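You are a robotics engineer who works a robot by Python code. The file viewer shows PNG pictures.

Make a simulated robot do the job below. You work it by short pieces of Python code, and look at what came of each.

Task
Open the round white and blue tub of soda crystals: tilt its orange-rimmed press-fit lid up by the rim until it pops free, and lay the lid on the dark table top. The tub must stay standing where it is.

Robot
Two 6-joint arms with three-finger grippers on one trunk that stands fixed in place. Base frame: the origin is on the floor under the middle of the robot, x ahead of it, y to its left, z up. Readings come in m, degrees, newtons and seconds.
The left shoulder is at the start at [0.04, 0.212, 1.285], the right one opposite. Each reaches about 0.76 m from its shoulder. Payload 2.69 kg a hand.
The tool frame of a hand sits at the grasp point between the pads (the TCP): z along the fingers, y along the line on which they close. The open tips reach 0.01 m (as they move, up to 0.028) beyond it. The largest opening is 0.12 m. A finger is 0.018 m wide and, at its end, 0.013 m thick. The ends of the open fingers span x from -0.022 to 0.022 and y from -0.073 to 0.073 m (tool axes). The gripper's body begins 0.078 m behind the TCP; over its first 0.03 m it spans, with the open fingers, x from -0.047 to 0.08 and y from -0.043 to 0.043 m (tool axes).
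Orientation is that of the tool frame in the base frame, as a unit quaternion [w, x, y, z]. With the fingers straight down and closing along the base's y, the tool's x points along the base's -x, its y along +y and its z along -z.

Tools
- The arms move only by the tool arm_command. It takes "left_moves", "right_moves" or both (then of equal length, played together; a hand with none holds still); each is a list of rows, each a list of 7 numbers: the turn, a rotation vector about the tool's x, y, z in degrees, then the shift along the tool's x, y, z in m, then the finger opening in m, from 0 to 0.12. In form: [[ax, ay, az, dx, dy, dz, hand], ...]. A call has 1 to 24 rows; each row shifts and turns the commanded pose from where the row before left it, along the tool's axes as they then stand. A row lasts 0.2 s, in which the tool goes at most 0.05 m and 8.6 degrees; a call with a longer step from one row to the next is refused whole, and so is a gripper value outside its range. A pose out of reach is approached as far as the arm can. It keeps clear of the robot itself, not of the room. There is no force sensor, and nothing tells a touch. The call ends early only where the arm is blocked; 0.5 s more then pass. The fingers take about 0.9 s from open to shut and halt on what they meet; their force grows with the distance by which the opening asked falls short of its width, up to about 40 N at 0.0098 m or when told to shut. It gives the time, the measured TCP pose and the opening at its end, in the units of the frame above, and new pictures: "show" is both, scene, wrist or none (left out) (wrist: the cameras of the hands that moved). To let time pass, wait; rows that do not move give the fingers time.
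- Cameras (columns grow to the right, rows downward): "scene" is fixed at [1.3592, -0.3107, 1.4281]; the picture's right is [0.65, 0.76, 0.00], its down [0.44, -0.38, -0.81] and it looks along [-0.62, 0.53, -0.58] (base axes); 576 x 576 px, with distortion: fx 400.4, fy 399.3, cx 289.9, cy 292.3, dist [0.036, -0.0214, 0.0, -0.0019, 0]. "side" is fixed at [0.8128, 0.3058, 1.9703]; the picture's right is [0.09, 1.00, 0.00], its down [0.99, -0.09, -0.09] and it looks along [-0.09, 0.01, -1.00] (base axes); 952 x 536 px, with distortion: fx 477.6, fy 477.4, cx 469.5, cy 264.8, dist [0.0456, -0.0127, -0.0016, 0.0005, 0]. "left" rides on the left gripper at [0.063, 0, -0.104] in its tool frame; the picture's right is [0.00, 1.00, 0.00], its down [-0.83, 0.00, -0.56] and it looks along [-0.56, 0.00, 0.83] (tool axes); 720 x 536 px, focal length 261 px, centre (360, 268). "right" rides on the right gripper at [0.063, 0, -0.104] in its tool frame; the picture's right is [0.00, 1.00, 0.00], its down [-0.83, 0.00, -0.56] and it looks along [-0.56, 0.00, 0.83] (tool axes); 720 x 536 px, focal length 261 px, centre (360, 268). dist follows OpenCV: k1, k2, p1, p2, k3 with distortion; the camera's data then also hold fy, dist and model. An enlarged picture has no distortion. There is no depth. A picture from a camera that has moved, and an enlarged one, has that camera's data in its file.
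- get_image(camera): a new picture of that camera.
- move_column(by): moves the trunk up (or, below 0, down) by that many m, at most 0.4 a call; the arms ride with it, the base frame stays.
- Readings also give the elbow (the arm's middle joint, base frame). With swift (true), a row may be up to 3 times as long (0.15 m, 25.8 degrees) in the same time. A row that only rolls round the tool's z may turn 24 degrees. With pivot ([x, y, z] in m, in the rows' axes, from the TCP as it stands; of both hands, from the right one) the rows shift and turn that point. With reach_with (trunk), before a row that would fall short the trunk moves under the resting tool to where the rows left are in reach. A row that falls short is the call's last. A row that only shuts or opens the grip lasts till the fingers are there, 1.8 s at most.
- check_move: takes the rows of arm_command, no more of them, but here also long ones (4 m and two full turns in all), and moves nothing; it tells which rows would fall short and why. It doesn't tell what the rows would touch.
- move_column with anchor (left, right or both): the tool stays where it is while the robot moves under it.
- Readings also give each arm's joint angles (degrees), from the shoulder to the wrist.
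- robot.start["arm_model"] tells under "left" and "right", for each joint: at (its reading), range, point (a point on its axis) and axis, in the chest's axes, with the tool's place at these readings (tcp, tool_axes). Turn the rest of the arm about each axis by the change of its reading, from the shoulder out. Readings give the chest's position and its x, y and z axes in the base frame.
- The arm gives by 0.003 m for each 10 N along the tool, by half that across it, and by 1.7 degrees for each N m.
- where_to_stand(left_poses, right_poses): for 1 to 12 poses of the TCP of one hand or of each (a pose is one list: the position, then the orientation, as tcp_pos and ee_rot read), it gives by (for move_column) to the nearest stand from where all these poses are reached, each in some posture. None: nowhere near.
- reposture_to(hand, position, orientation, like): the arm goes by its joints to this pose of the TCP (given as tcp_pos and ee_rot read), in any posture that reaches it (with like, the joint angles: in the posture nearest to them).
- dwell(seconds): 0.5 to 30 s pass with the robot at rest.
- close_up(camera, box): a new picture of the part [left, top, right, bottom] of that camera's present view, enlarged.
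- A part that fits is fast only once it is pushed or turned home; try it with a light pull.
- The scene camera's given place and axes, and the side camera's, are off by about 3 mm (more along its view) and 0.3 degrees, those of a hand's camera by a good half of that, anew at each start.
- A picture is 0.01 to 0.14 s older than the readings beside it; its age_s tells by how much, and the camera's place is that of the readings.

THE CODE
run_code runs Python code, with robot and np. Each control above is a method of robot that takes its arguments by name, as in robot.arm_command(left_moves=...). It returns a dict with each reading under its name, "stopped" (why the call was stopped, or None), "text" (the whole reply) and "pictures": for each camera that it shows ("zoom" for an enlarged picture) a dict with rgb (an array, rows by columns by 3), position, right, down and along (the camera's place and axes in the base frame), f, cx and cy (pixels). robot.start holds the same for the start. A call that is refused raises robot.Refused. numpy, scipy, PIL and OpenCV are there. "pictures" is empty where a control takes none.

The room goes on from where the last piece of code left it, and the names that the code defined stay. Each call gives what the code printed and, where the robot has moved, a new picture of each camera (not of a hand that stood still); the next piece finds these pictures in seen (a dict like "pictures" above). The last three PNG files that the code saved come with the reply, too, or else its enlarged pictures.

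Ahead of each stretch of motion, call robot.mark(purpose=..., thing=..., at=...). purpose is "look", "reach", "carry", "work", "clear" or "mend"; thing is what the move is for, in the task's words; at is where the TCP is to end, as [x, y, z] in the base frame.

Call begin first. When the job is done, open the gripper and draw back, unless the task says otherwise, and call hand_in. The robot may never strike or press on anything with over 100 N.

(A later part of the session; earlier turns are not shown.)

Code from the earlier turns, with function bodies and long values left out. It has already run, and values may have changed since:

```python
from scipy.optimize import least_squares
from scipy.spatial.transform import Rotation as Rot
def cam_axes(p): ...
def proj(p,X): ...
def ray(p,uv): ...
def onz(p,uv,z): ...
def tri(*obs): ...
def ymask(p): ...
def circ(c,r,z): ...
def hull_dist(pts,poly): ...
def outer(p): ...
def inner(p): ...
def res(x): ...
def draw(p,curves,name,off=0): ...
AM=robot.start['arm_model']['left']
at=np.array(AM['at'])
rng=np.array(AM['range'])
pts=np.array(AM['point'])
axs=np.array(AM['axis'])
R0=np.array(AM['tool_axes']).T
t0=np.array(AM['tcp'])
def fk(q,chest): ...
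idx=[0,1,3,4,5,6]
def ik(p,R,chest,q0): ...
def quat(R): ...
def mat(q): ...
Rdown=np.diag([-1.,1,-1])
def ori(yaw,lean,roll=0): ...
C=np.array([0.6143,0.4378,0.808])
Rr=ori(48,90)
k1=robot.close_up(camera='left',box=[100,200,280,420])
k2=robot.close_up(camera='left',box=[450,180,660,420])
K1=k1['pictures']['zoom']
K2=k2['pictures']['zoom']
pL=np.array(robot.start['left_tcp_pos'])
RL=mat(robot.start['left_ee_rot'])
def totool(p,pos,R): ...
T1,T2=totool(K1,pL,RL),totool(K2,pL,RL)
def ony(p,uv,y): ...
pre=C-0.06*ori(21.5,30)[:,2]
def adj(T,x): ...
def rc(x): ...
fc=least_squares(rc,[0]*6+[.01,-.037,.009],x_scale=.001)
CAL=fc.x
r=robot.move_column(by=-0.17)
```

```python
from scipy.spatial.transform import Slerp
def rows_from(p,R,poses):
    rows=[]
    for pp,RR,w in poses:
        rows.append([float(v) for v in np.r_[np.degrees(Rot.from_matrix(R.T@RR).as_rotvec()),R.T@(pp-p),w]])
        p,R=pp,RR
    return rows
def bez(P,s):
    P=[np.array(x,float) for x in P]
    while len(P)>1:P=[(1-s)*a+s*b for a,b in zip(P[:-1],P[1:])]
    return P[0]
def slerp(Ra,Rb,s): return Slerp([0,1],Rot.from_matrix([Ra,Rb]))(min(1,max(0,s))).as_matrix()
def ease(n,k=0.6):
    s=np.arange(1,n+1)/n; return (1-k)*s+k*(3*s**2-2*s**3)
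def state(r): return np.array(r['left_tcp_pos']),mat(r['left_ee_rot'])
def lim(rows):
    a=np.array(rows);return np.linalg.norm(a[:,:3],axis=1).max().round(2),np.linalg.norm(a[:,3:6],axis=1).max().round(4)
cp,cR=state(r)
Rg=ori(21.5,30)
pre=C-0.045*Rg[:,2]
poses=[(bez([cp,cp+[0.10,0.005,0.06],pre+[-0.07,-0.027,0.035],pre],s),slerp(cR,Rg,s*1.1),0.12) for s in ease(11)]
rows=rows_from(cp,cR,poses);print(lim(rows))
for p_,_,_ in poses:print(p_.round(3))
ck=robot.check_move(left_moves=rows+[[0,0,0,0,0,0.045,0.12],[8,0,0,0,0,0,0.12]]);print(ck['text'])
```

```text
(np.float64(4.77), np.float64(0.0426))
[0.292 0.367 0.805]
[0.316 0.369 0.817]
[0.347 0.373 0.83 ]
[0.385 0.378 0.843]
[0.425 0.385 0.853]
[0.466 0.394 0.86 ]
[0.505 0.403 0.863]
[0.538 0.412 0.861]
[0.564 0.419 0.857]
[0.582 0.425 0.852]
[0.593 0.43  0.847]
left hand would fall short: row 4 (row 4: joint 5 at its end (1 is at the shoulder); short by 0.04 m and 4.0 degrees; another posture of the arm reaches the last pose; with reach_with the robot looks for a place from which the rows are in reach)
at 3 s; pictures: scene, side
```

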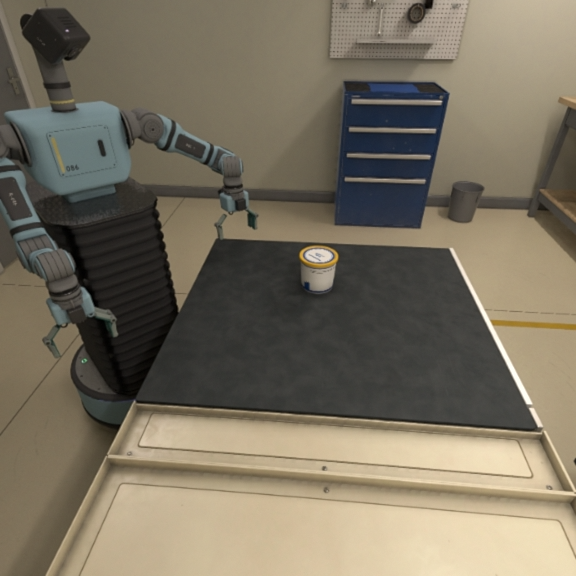

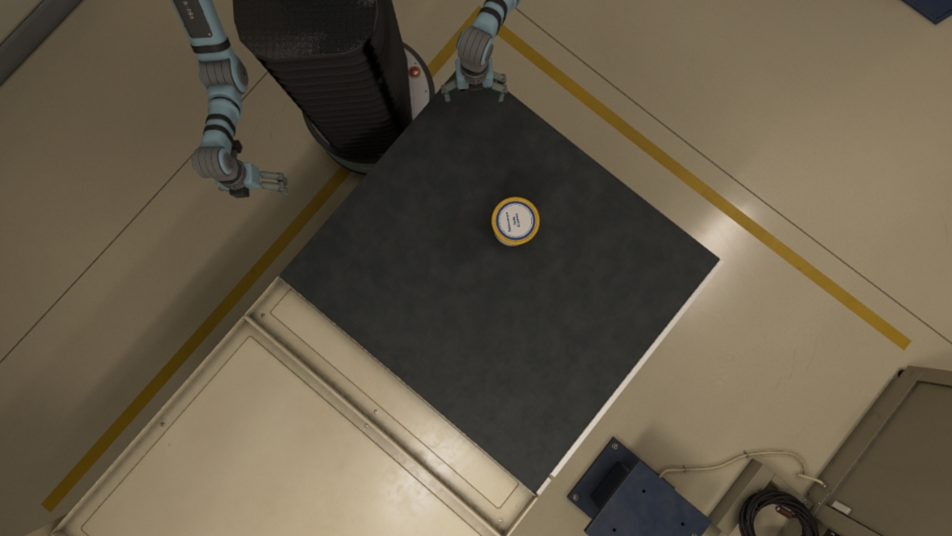

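```python
ch=np.array(r['chest position'])
def jpath(poses,q):
    for p_,R_,_ in poses:
        q,e=ik(p_,R_,ch,q);print(p_.round(3),q.round(0),round(e,4))
poses=[(bez([cp,cp+[0.12,0.01,0.0],pre+[-0.08,-0.03,0.025],pre],s),slerp(cR,Rg,1-(1-min(1,s*1.15))**1.6),0.12) for s in ease(11)]
rows=rows_from(cp,cR,poses);print(lim(rows));jpath(poses,r['left_joint angles'])
ck=robot.check_move(left_moves=rows+[[0,0,0,0,0,0.045,0.12],[8,0,0,0,0,0,0.12]]);print(ck['text'])
```

```text
(np.float64(5.78), np.float64(0.0411))
[0.294 0.368 0.797] [   1.   55.    0.  123.   58. -107.   30.] 0.0
[0.321 0.37  0.799] [   5.   51.    0.  121.   53. -108.   29.] 0.0
[0.354 0.374 0.805] [  10.   46.    0.  117.   47. -109.   27.] 0.0
[0.391 0.38  0.814] [  16.   42.    0.  113.   40. -108.   25.] 0.0
[0.43  0.386 0.825] [  22.   37.    0.  107.   33. -107.   22.] 0.0
[0.469 0.394 0.836] [  28.   33.    0.  100.   26. -104.   20.] 0.0
[0.505 0.403 0.845] [  33.   30.    0.   93.   21. -100.   17.] 0.0
[0.536 0.411 0.851] [ 39.  27.   0.  84.  17. -95.  15.] 0.0
[0.562 0.419 0.852] [ 44.  26.   0.  75.  14. -90.  12.] 0.0
[0.581 0.425 0.85 ] [ 48.  24.   0.  65.  12. -86.  10.] 0.0
[0.593 0.43  0.847] [ 52.  24.   0.  58.  11. -82.   8.] 0.0
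every row is in reach
at 3 s; pictures: scene, side
```

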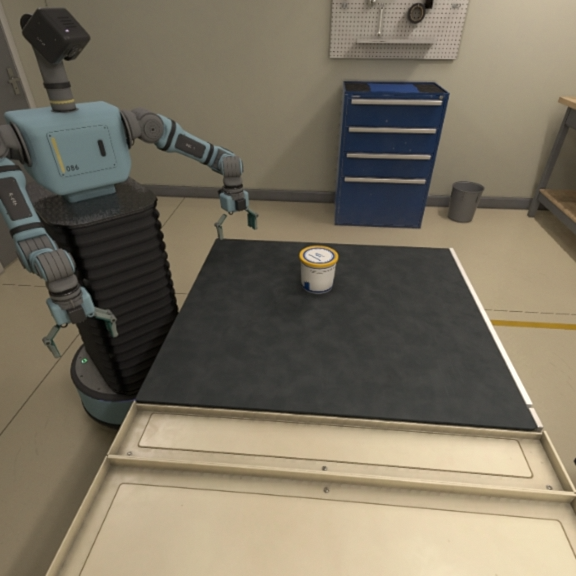

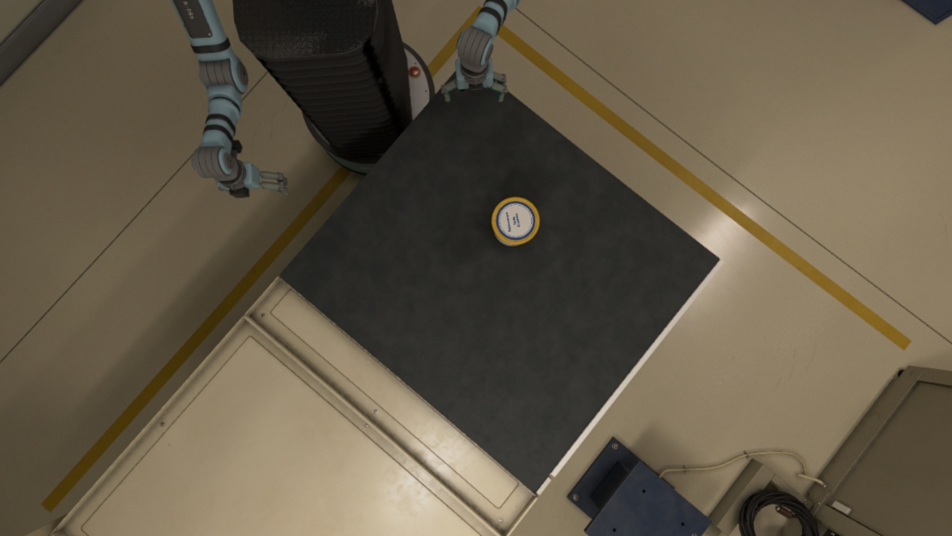

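```python
robot.mark(purpose='reach',thing='lid of the tub of soda crystals',at=[float(v) for v in pre.round(3)])
r=robot.arm_command(left_moves=rows,show='both');print(r['text'])
cp,cR=poses[-1][0],poses[-1][1]
mp,mR=state(r);print(mp-cp,np.degrees(Rot.from_matrix(cR.T@mR).as_rotvec()))
w1=robot.close_up(camera='left',box=[200,130,530,380])
```

```text
time: 5.2
left_tcp_pos: [0.5954, 0.4282, 0.8469]
left_ee_rot: [0.251, -0.177, 0.95, 0.047]
left_gripper_width: 0.1203
left_joint angles: [52.0, 23.7, 0.0, 58.3, 11.4, -82.7, 7.6]
left_elbow: [0.2694, 0.3317, 0.9759]
right_tcp_pos: [0.4538, -0.2114, 0.7407]
right_ee_rot: [0.0, -0.001, 1.0, 0.001]
right_gripper_width: 0.1201
right_joint angles: [33.5, 0.0, 0.0, 80.8, 0.0, -114.3, 0.0]
right_elbow: [0.2234, -0.2127, 0.89]
left joints allow a turn about the tool's z of: [180.0, -160.0]
trunk travel left (down, up): [-0.241, 0.256]
chest position: [-0.0007, 0.0007, 1.1183]
chest axes: [[1.0, 0.0, -0.0003], [0.0, 1.0, -0.0001], [0.0003, 0.0001, 1.0]]
[ 2.03439528e-03 -1.35372240e-03 -7.11431703e-05] [0.1691783  0.39523856 0.34683876]
at 5 s; pictures: scene, left, side, 018_zoom.png
```

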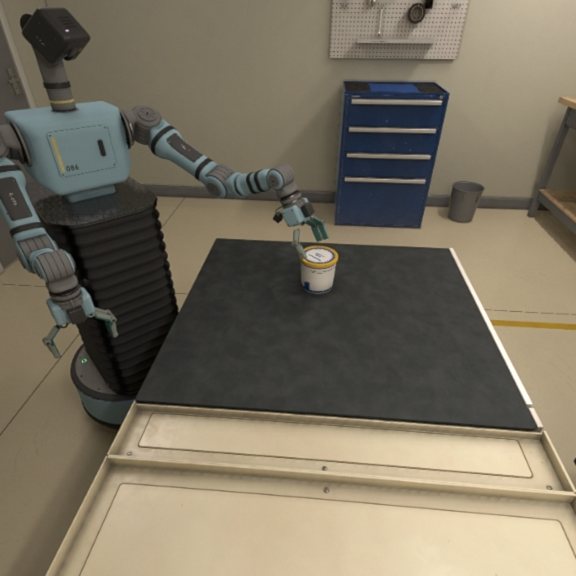

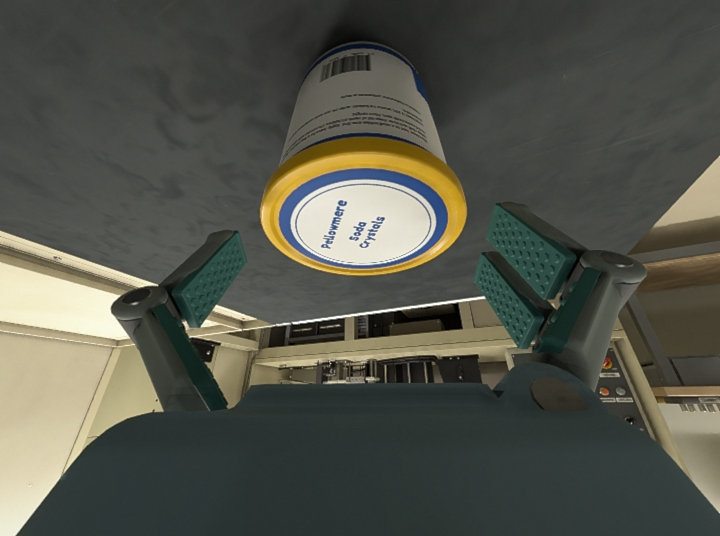

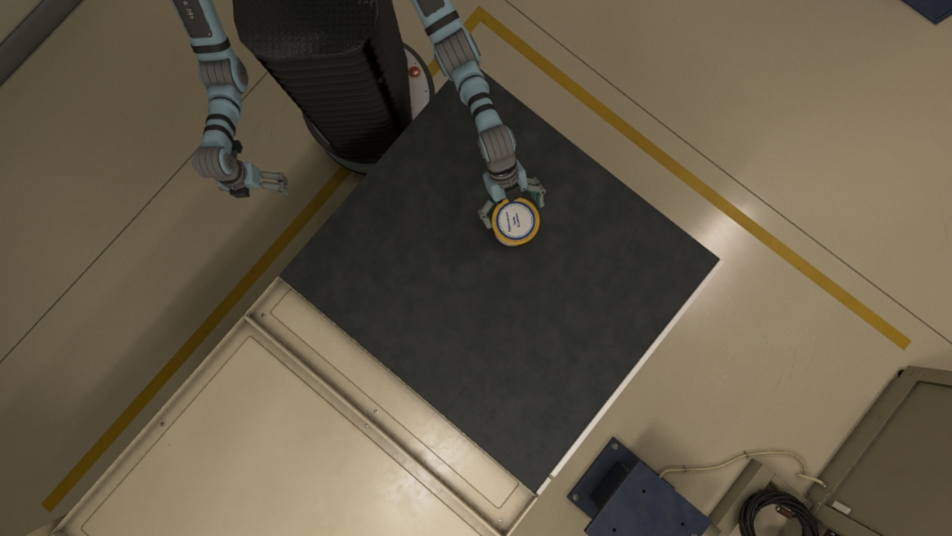

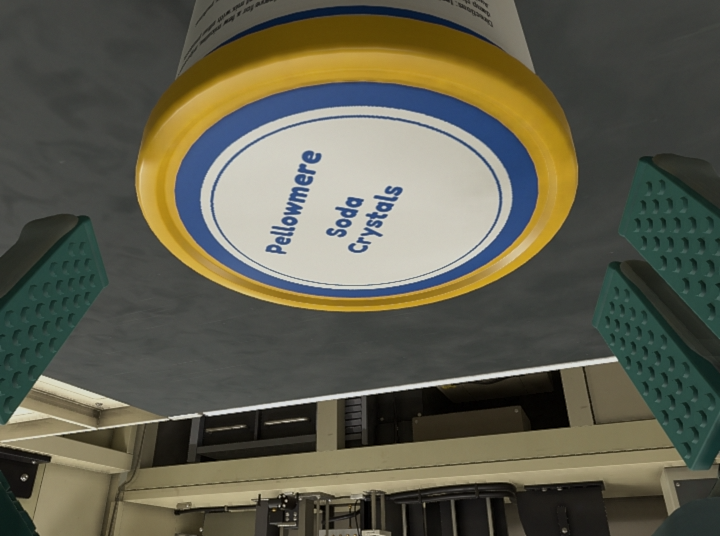

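```python
W1=w1['pictures']['zoom']
def toworld(T,pos,R):
    q=dict(T);q['position']=pos+R@np.array(T['position'])
    for k in('right','down','along'):q[k]=R@np.array(T[k])
    return q
def handcam(p,pos,R,cal=True):
    q=dict(p)
    for k in('position','right','down','along'):q[k]=T1[k]
    return toworld(adj(q,CAL if cal else np.zeros(9)),pos,R)
def fitlid(W,R=0.0582):
    o=outer(W);o=o[hull_dist(o,o)>-2];i=inner(W)
    def res(x):
        c=x[:2];zt,h,ri,dz=x[2:6]
        poly=proj(W,np.r_[circ(c,R,zt-h),circ(c,R,zt-0.0015),circ(c,R-0.0015,zt)])
        return np.r_[hull_dist(o[::3]+0.5,poly),hull_dist(i[::3]+0.5,proj(W,circ(c,ri,zt-dz))),(ri-0.0492*R/0.0582)/0.0001]
    f=least_squares(res,[0.614,0.438,0.812,0.009,0.049,0.0016],loss='soft_l1',x_scale=.001)
    return f.x,np.abs(f.fun).mean()
for cal in (False,True):
  for R_ in (0.0575,0.0582,0.059):
    W=handcam(W1,mp,mR,cal);x,e=fitlid(W,R_)
    print(cal,R_,x.round(4),round(e,2),'in tool',(mR.T@(np.array([x[0],x[1],x[2]-x[3]/2])-mp)).round(4))
W=handcam(W1,mp,mR);x,e=fitlid(W)
draw(W,[(circ(x,.0582,x[2]),(255,0,0)),(circ(x,.0582,x[2]-x[3]),(0,255,0)),(circ(x,x[4],x[2]-x[5]),(0,255,255))],'a.png')
Wf=handcam(seen['left'],mp,mR)
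draw(Wf,[(circ(x,.049,0.701),(255,0,0)),(circ(x,.054,0.795),(0,255,0))],'b.png')
```

```text
False 0.0575 [0.6171 0.4389 0.8204 0.0093 0.049  0.0015] 0.59 in tool [-0.0056  0.0021  0.039 ]
False 0.0582 [0.6186 0.4395 0.8194 0.0094 0.0496 0.0015] 0.59 in tool [-0.0064  0.0022  0.0407]
False 0.059 [0.6202 0.4401 0.8181 0.0095 0.0503 0.0015] 0.59 in tool [-0.0073  0.0022  0.0427]
True 0.0575 [0.6171 0.4366 0.8189 0.0085 0.0488 0.0012] 0.54 in tool [-0.0043  0.0001  0.0395]
True 0.0582 [0.6185 0.4372 0.8178 0.0086 0.0494 0.0012] 0.54 in tool [-0.0051  0.0001  0.0412]
True 0.059 [0.6202 0.4379 0.8166 0.0087 0.05   0.0012] 0.54 in tool [-0.006   0.0001  0.0433]
at 5 s; pictures: a.png, b.png
```

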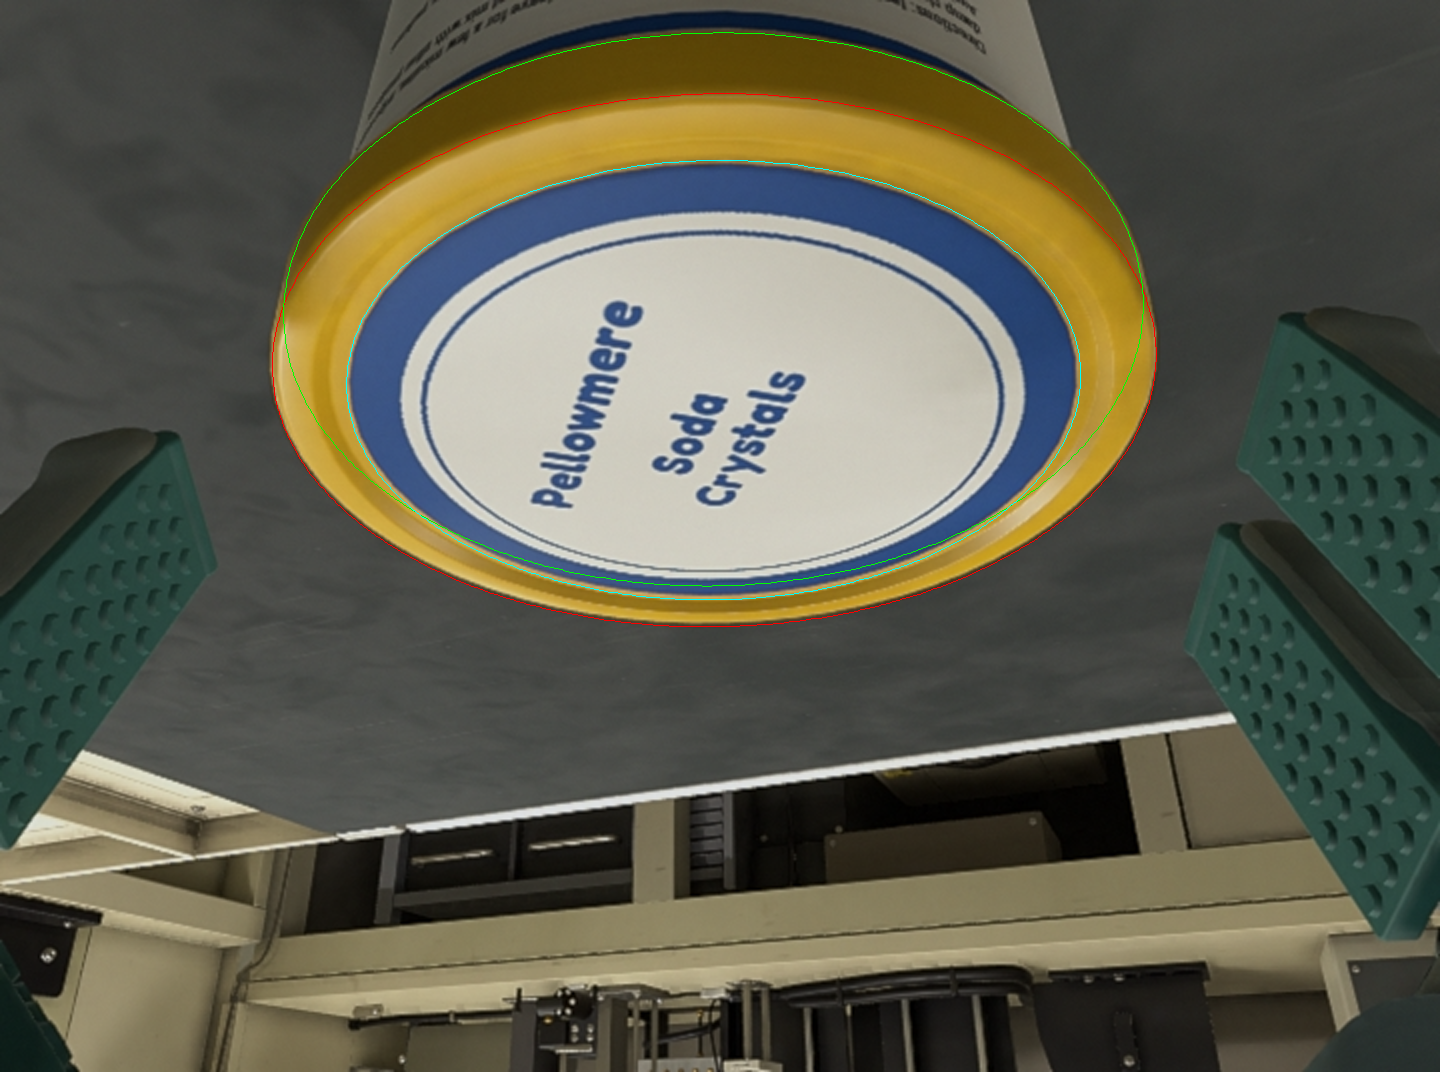

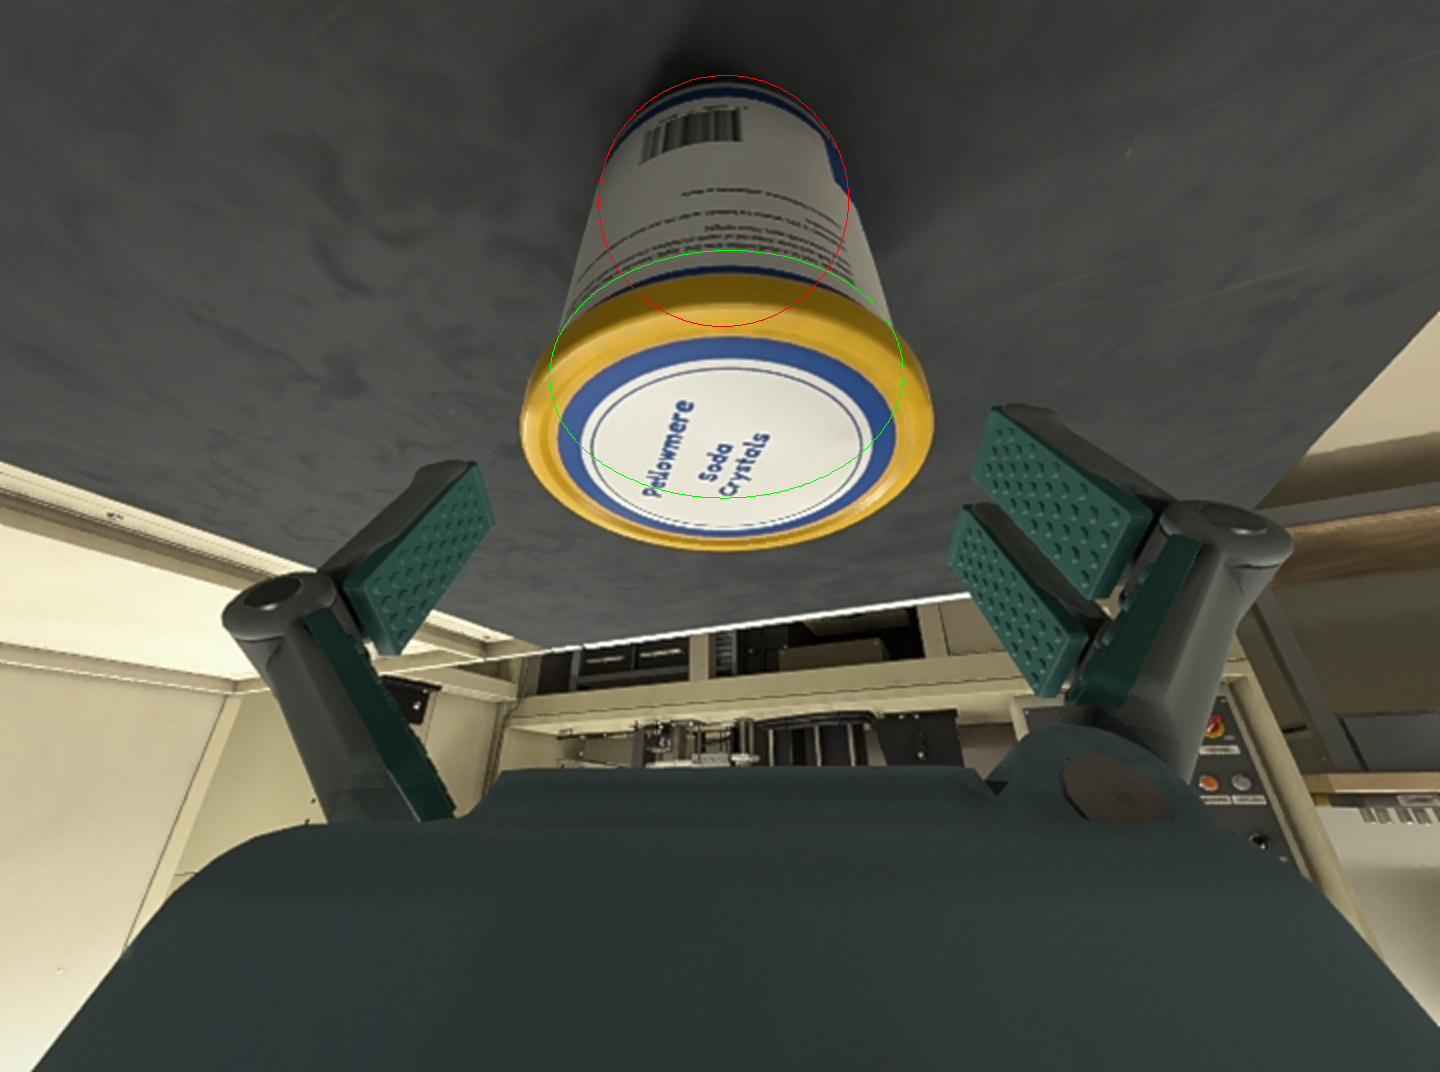

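```python
def go(poses,show='none',**kw):
    global cp,cR,r,mp,mR
    rows=rows_from(cp,cR,poses)
    r=robot.arm_command(left_moves=rows,show=show,**kw)
    cp,cR=poses[-1][0],poses[-1][1];mp,mR=state(r)
    print('t',r['time'],'stopped',r['stopped'],'pos',mp,'w',r['left_gripper_width'],'q',r['left_joint angles'],'chest',r['chest position'])
    print(' err world mm',((mp-cp)*1000).round(1),'rot err (tool)',np.degrees(Rot.from_matrix(cR.T@mR).as_rotvec()).round(2))
    return r
d=mR@np.array([-0.0048,0.0001,0.038])
robot.mark(purpose='reach',thing='lid of the tub of soda crystals',at=[float(v) for v in (mp+d).round(3)])
p0=cp.copy()
go([(p0+d*s,cR,0.12) for s in (0.3,0.6,0.82,1.0)])
w2=robot.close_up(camera='left',box=[190,140,540,400])
W=handcam(w2['pictures']['zoom'],mp,mR);x,e=fitlid(W)
print(x.round(4),e,'in tool',(mR.T@(np.array([x[0],x[1],x[2]-x[3]/2])-mp)).round(4))
s2=robot.close_up(camera='scene',box=[280,215,365,300])
```

```text
t 6.3 stopped None pos [0.6157 0.4365 0.8173] w 0.1203 q [58.0, 21.9, 0.0, 39.2, 9.3, -69.3, 4.5] chest [-0.0005, 0.0007, 1.1183]
 err world mm [ 1.  -1.4  1. ] rot err (tool) [0.07 0.16 0.26]
[0.6165 0.4375 0.8195 0.008  0.0491 0.0011] 0.9639657549380883 in tool [-0.0001  0.0006  0.0021]
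at 6 s; pictures: scene, left, side, 021_zoom.png, 022_zoom.png
```

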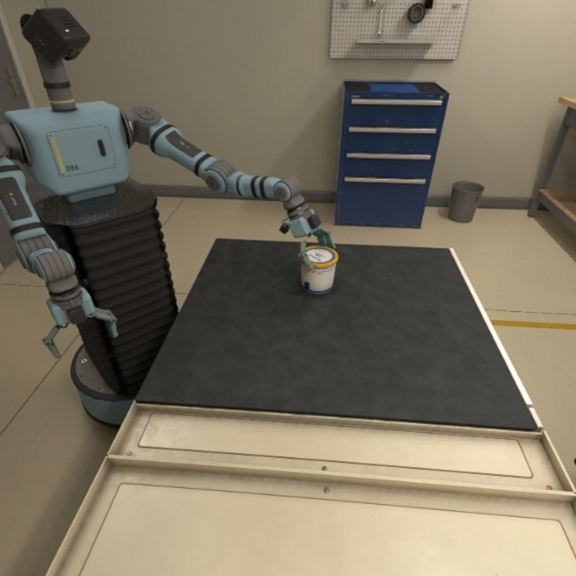

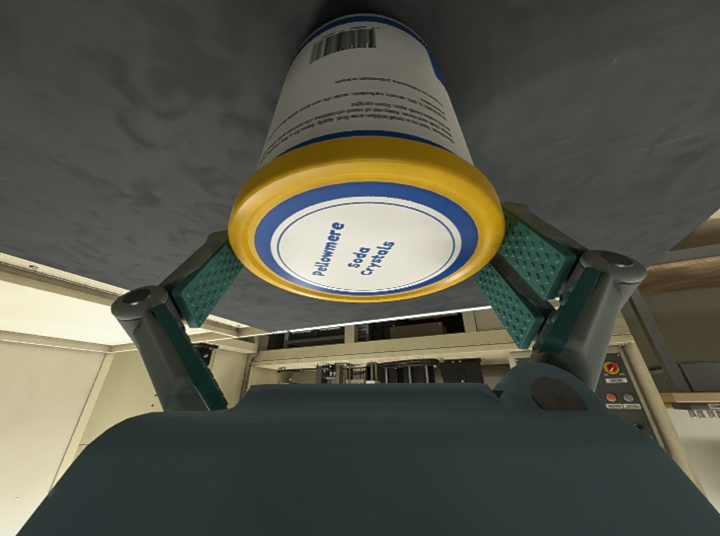

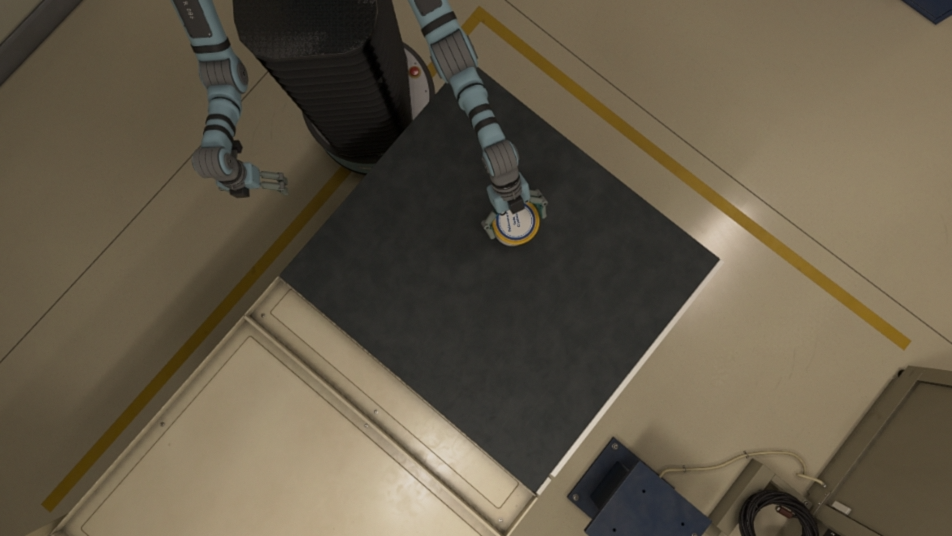

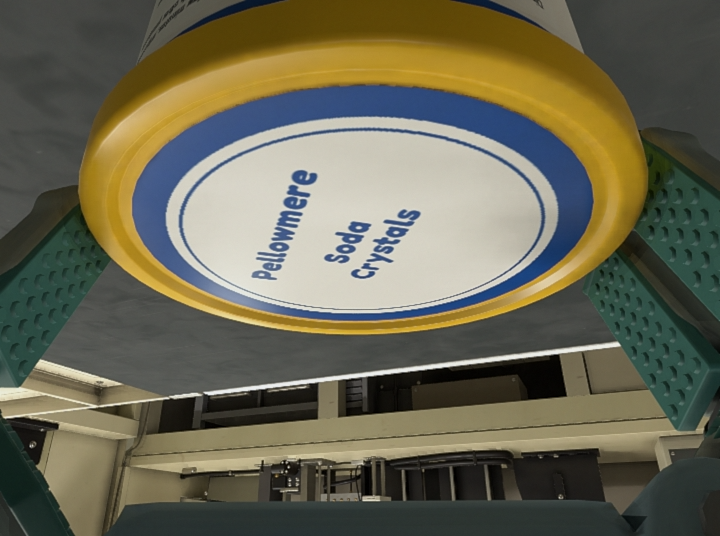

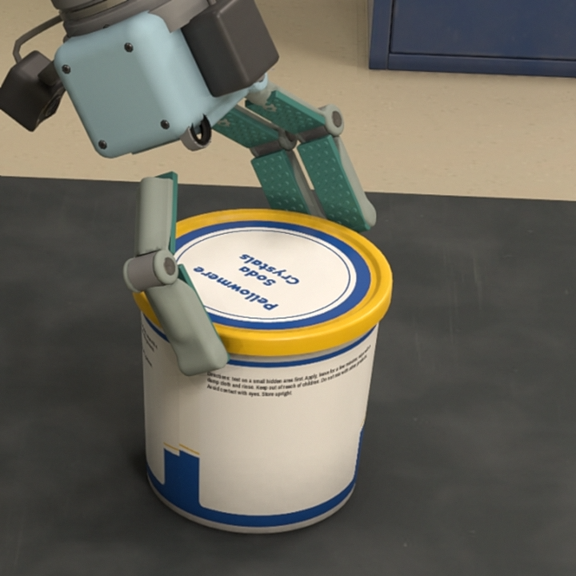

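```python
robot.mark(purpose='reach',thing='lid of the tub of soda crystals',at=[float(v) for v in mp.round(3)])
go([(cp,cR,0.10)])
w3=robot.close_up(camera='left',box=[170,0,570,330])
W=handcam(w3['pictures']['zoom'],mp,mR);x,e=fitlid(W)
print(x.round(4),e,'in tool',(mR.T@(np.array([x[0],x[1],x[2]-x[3]/2])-mp)).round(4))
s3=robot.close_up(camera='scene',box=[280,215,365,300])
```

```text
t 6.8 stopped None pos [0.6134 0.4371 0.8157] w 0.1168 q [58.1, 21.9, 0.0, 39.0, 9.1, -69.1, 4.5] chest [-0.001, 0.0008, 1.1183]
 err world mm [-1.3 -0.8 -0.6] rot err (tool) [-0.04  0.14  0.29]
[0.615  0.4375 0.8185 0.0082 0.0493 0.0009] 0.6889702150088195 in tool [-0.0008 -0.0002  0.0019]
at 7 s; pictures: scene, left, side, 025_zoom.png, 026_zoom.png
```

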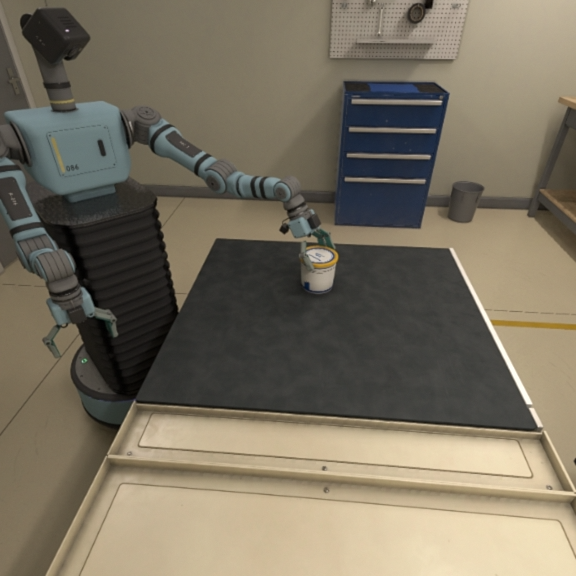

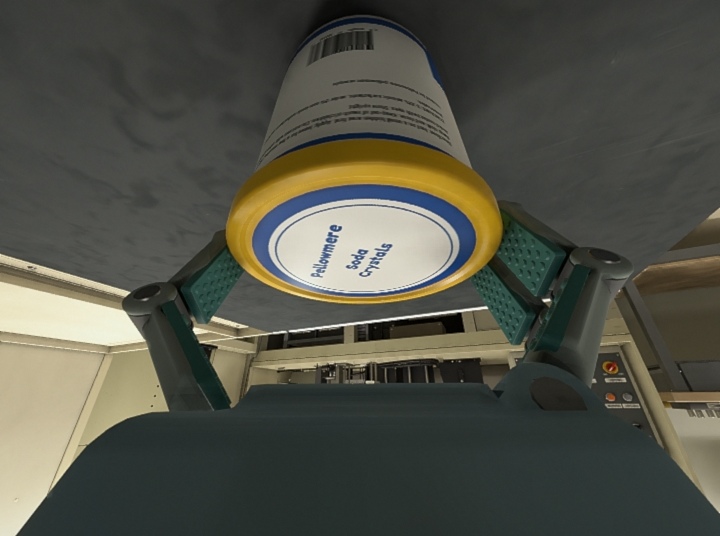

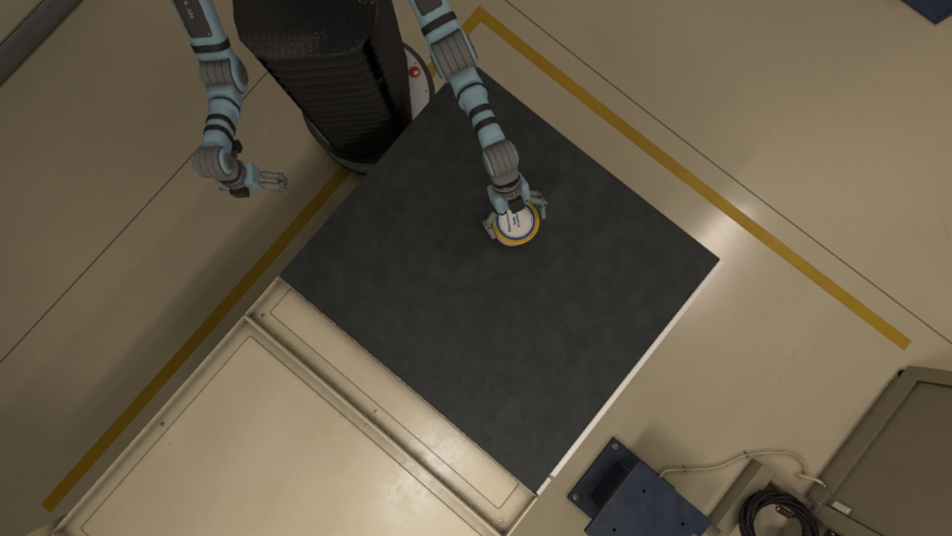

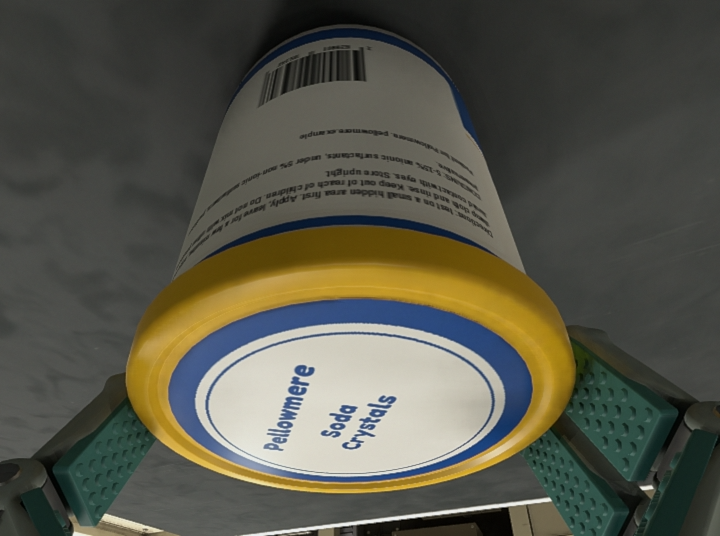

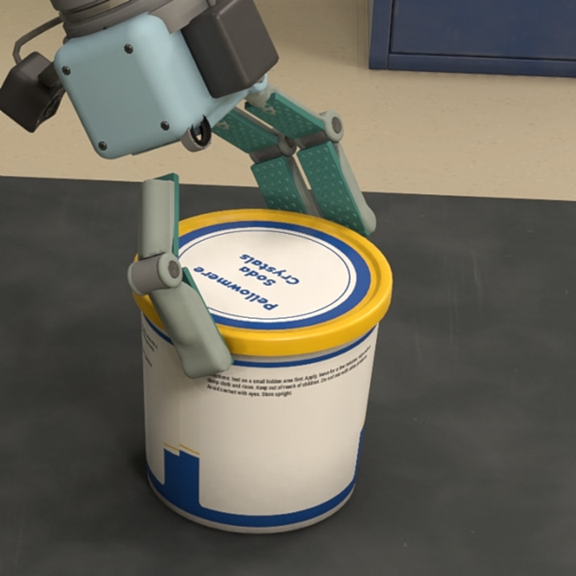

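```python
u=np.array([np.cos(np.radians(21.5)),np.sin(np.radians(21.5)),0]);v=np.array([-u[1],u[0],0]);ez=np.array([0,0,1.])
gp,gR=cp.copy(),cR.copy()
H=gp+0.001*u+0.054*v-0.001*ez
def tilt(deg,dz=0,dv=0):
    Q=Rot.from_rotvec(-np.radians(deg)*u).as_matrix()
    return (H+Q@(gp-H)+dz*ez+dv*v,Q@gR,0.10)
robot.mark(purpose='work',thing='lid of the tub of soda crystals',at=[float(a) for a in tilt(7,-0.003)[0].round(3)])
go([tilt(1,-0.002),tilt(2.5,-0.003),tilt(4,-0.003),tilt(5.5,-0.003),tilt(7,-0.003)])
w4=robot.close_up(camera='left',box=[170,0,570,330])
s4=robot.close_up(camera='scene',box=[280,215,365,300])
```

```text
t 8.1 stopped None pos [0.6144 0.4386 0.8195] w 0.1168 q [57.8, 24.4, 0.0, 39.2, 17.0, -69.0, 3.8] chest [-0.0013, 0.0012, 1.1183]
 err world mm [-0.1  0.2 -0.4] rot err (tool) [-0.97  0.13  0.43]
at 8 s; pictures: scene, left, side, 029_zoom.png, 030_zoom.png
```

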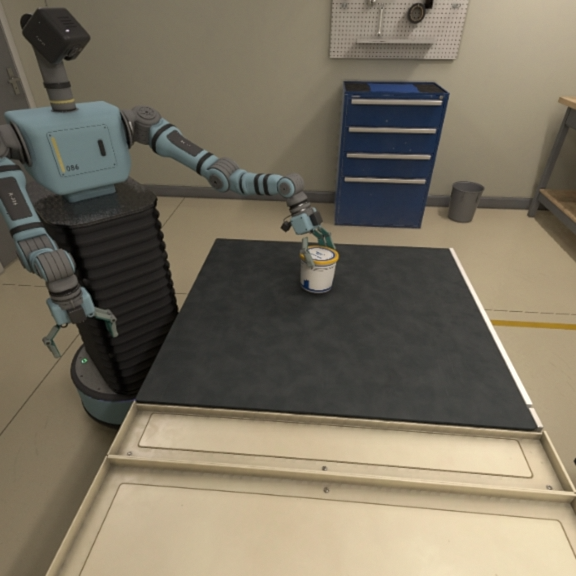

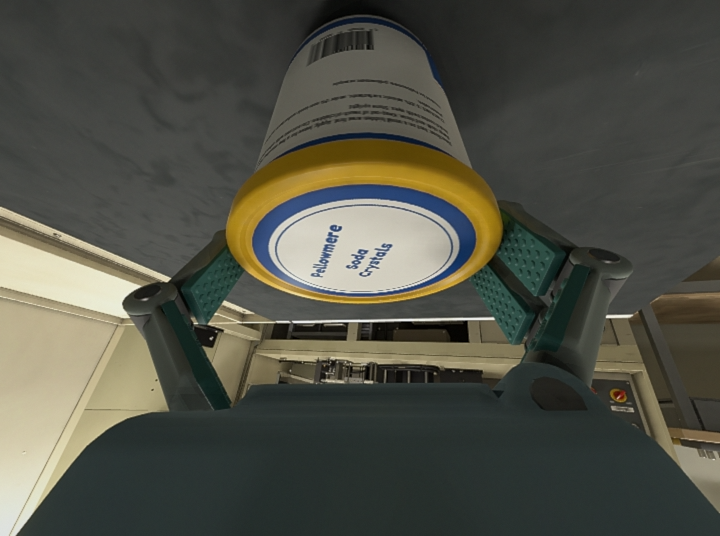

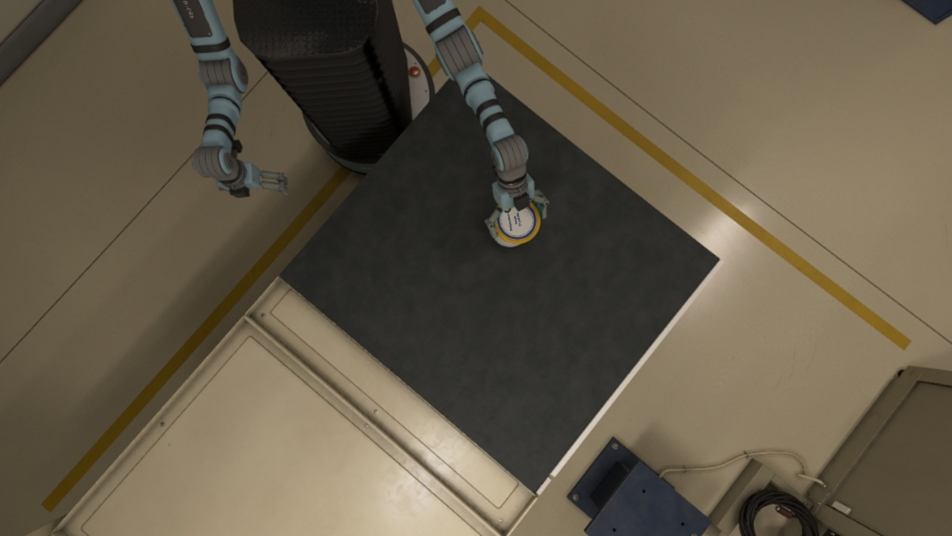

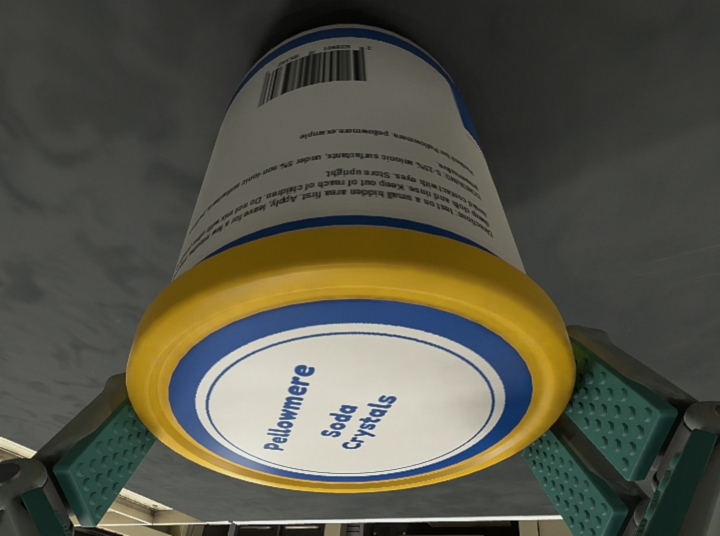

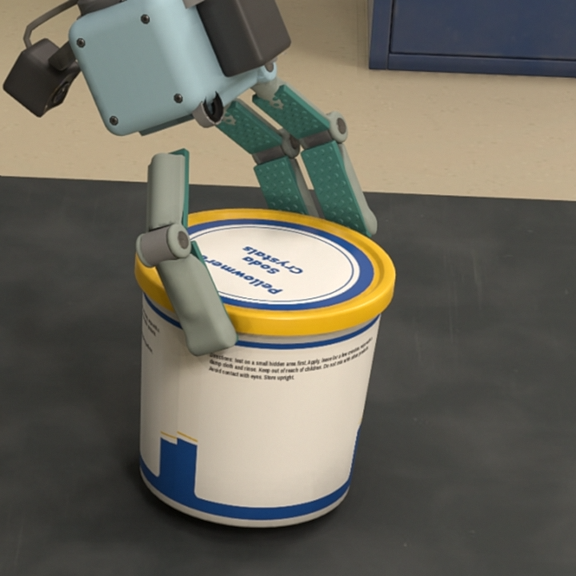

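```python
robot.mark(purpose='mend',thing='tub of soda crystals',at=[float(a) for a in (gp-0.007*ez).round(3)])
go([tilt(4.5,-0.003),tilt(2,-0.003),tilt(0,-0.002),tilt(-0.5,-0.004),tilt(-0.5,-0.007)])
w5=robot.close_up(camera='left',box=[170,0,570,330])
s5=robot.close_up(camera='scene',box=[280,215,365,300])
```

```text
t 9.5 stopped None pos [0.6174 0.4346 0.8154] w 0.1168 q [57.9, 21.6, 0.0, 38.8, 8.7, -68.4, 5.1] chest [-0.0011, -0.0012, 1.1174]
 err world mm [ 2.7 -3.3  6.6] rot err (tool) [ 0.12 -0.16 -0.29]
at 9 s; pictures: scene, left, side, 033_zoom.png, 034_zoom.png
```

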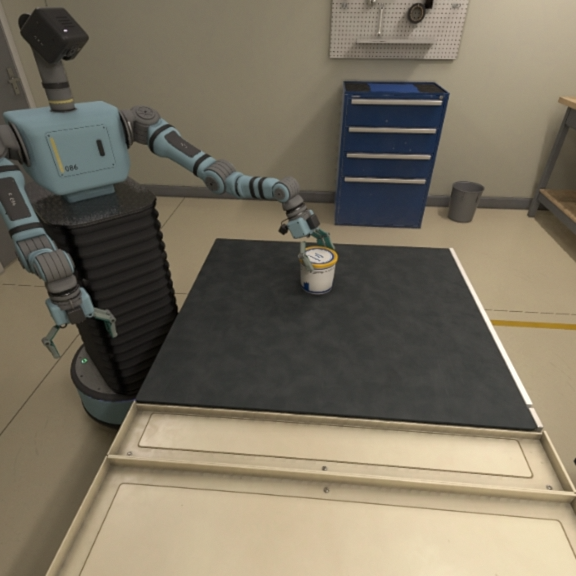

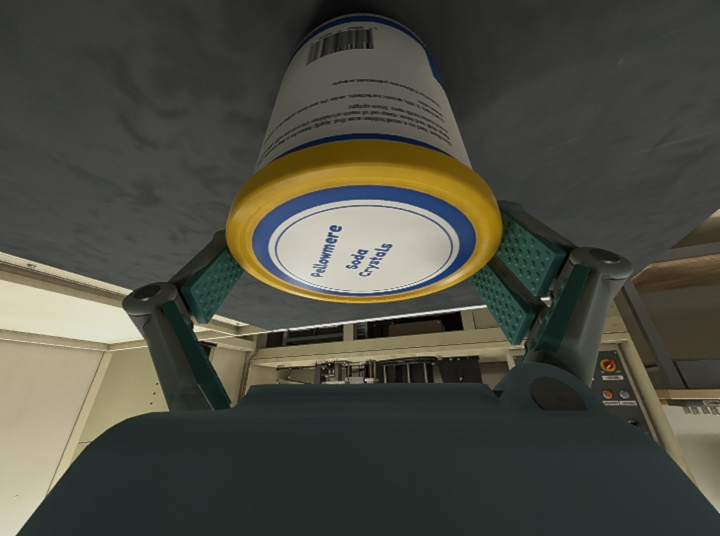

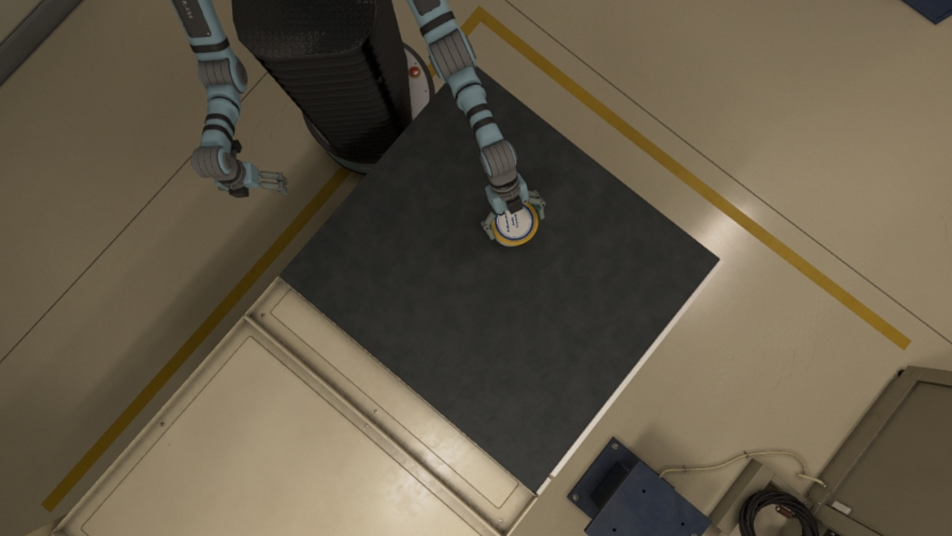

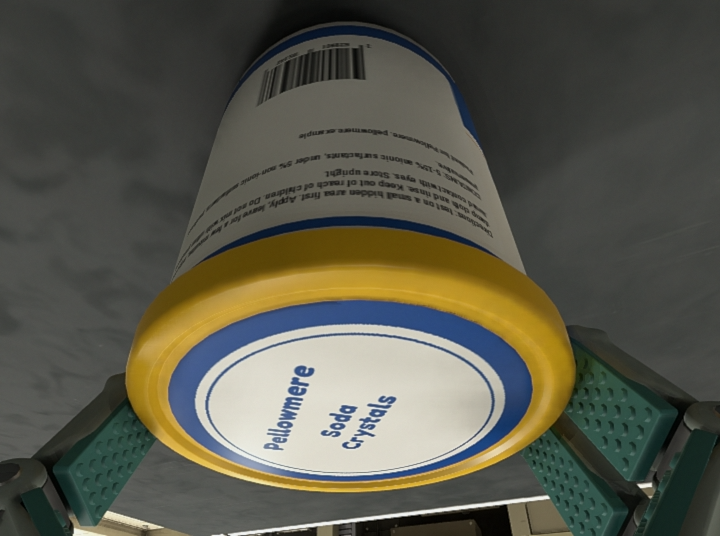

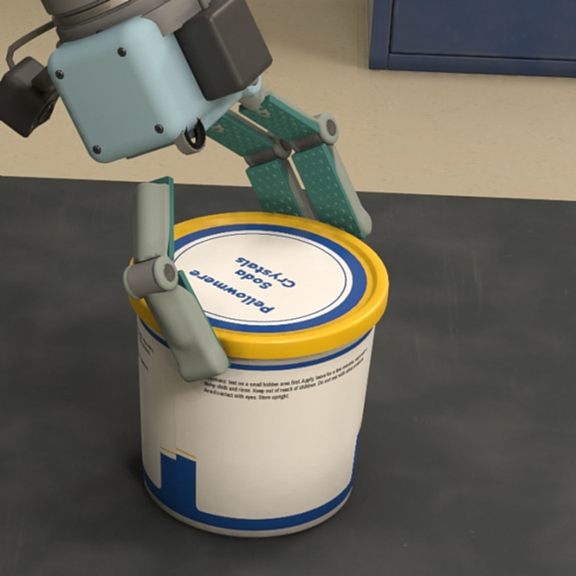

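```python
def tilt2(deg,dz,dv=0):
    Q=Rot.from_rotvec(np.radians(deg)*u).as_matrix()
    return (gp+dz*ez+dv*v,Q@gR,0.10)
robot.mark(purpose='work',thing='lid of the tub of soda crystals',at=[float(a) for a in tilt2(6,-0.009,0.002)[0].round(3)])
go([tilt2(1.5,-0.009,0.0005),tilt2(3,-0.010,0.001),tilt2(4.5,-0.010,0.0015),tilt2(6,-0.0095,0.002)])
w6=robot.close_up(camera='left',box=[170,0,570,330])
s6=robot.close_up(camera='scene',box=[280,215,365,300])
```

```text
t 10.5 stopped None pos [0.6164 0.4343 0.8121] w 0.1168 q [57.9, 20.1, 0.0, 38.2, 3.7, -67.6, 5.0] chest [-0.0015, -0.0012, 1.1173]
 err world mm [ 2.4 -5.5  5.3] rot err (tool) [ 1.59 -0.59 -0.27]
at 11 s; pictures: scene, left, side, 037_zoom.png, 038_zoom.png
```

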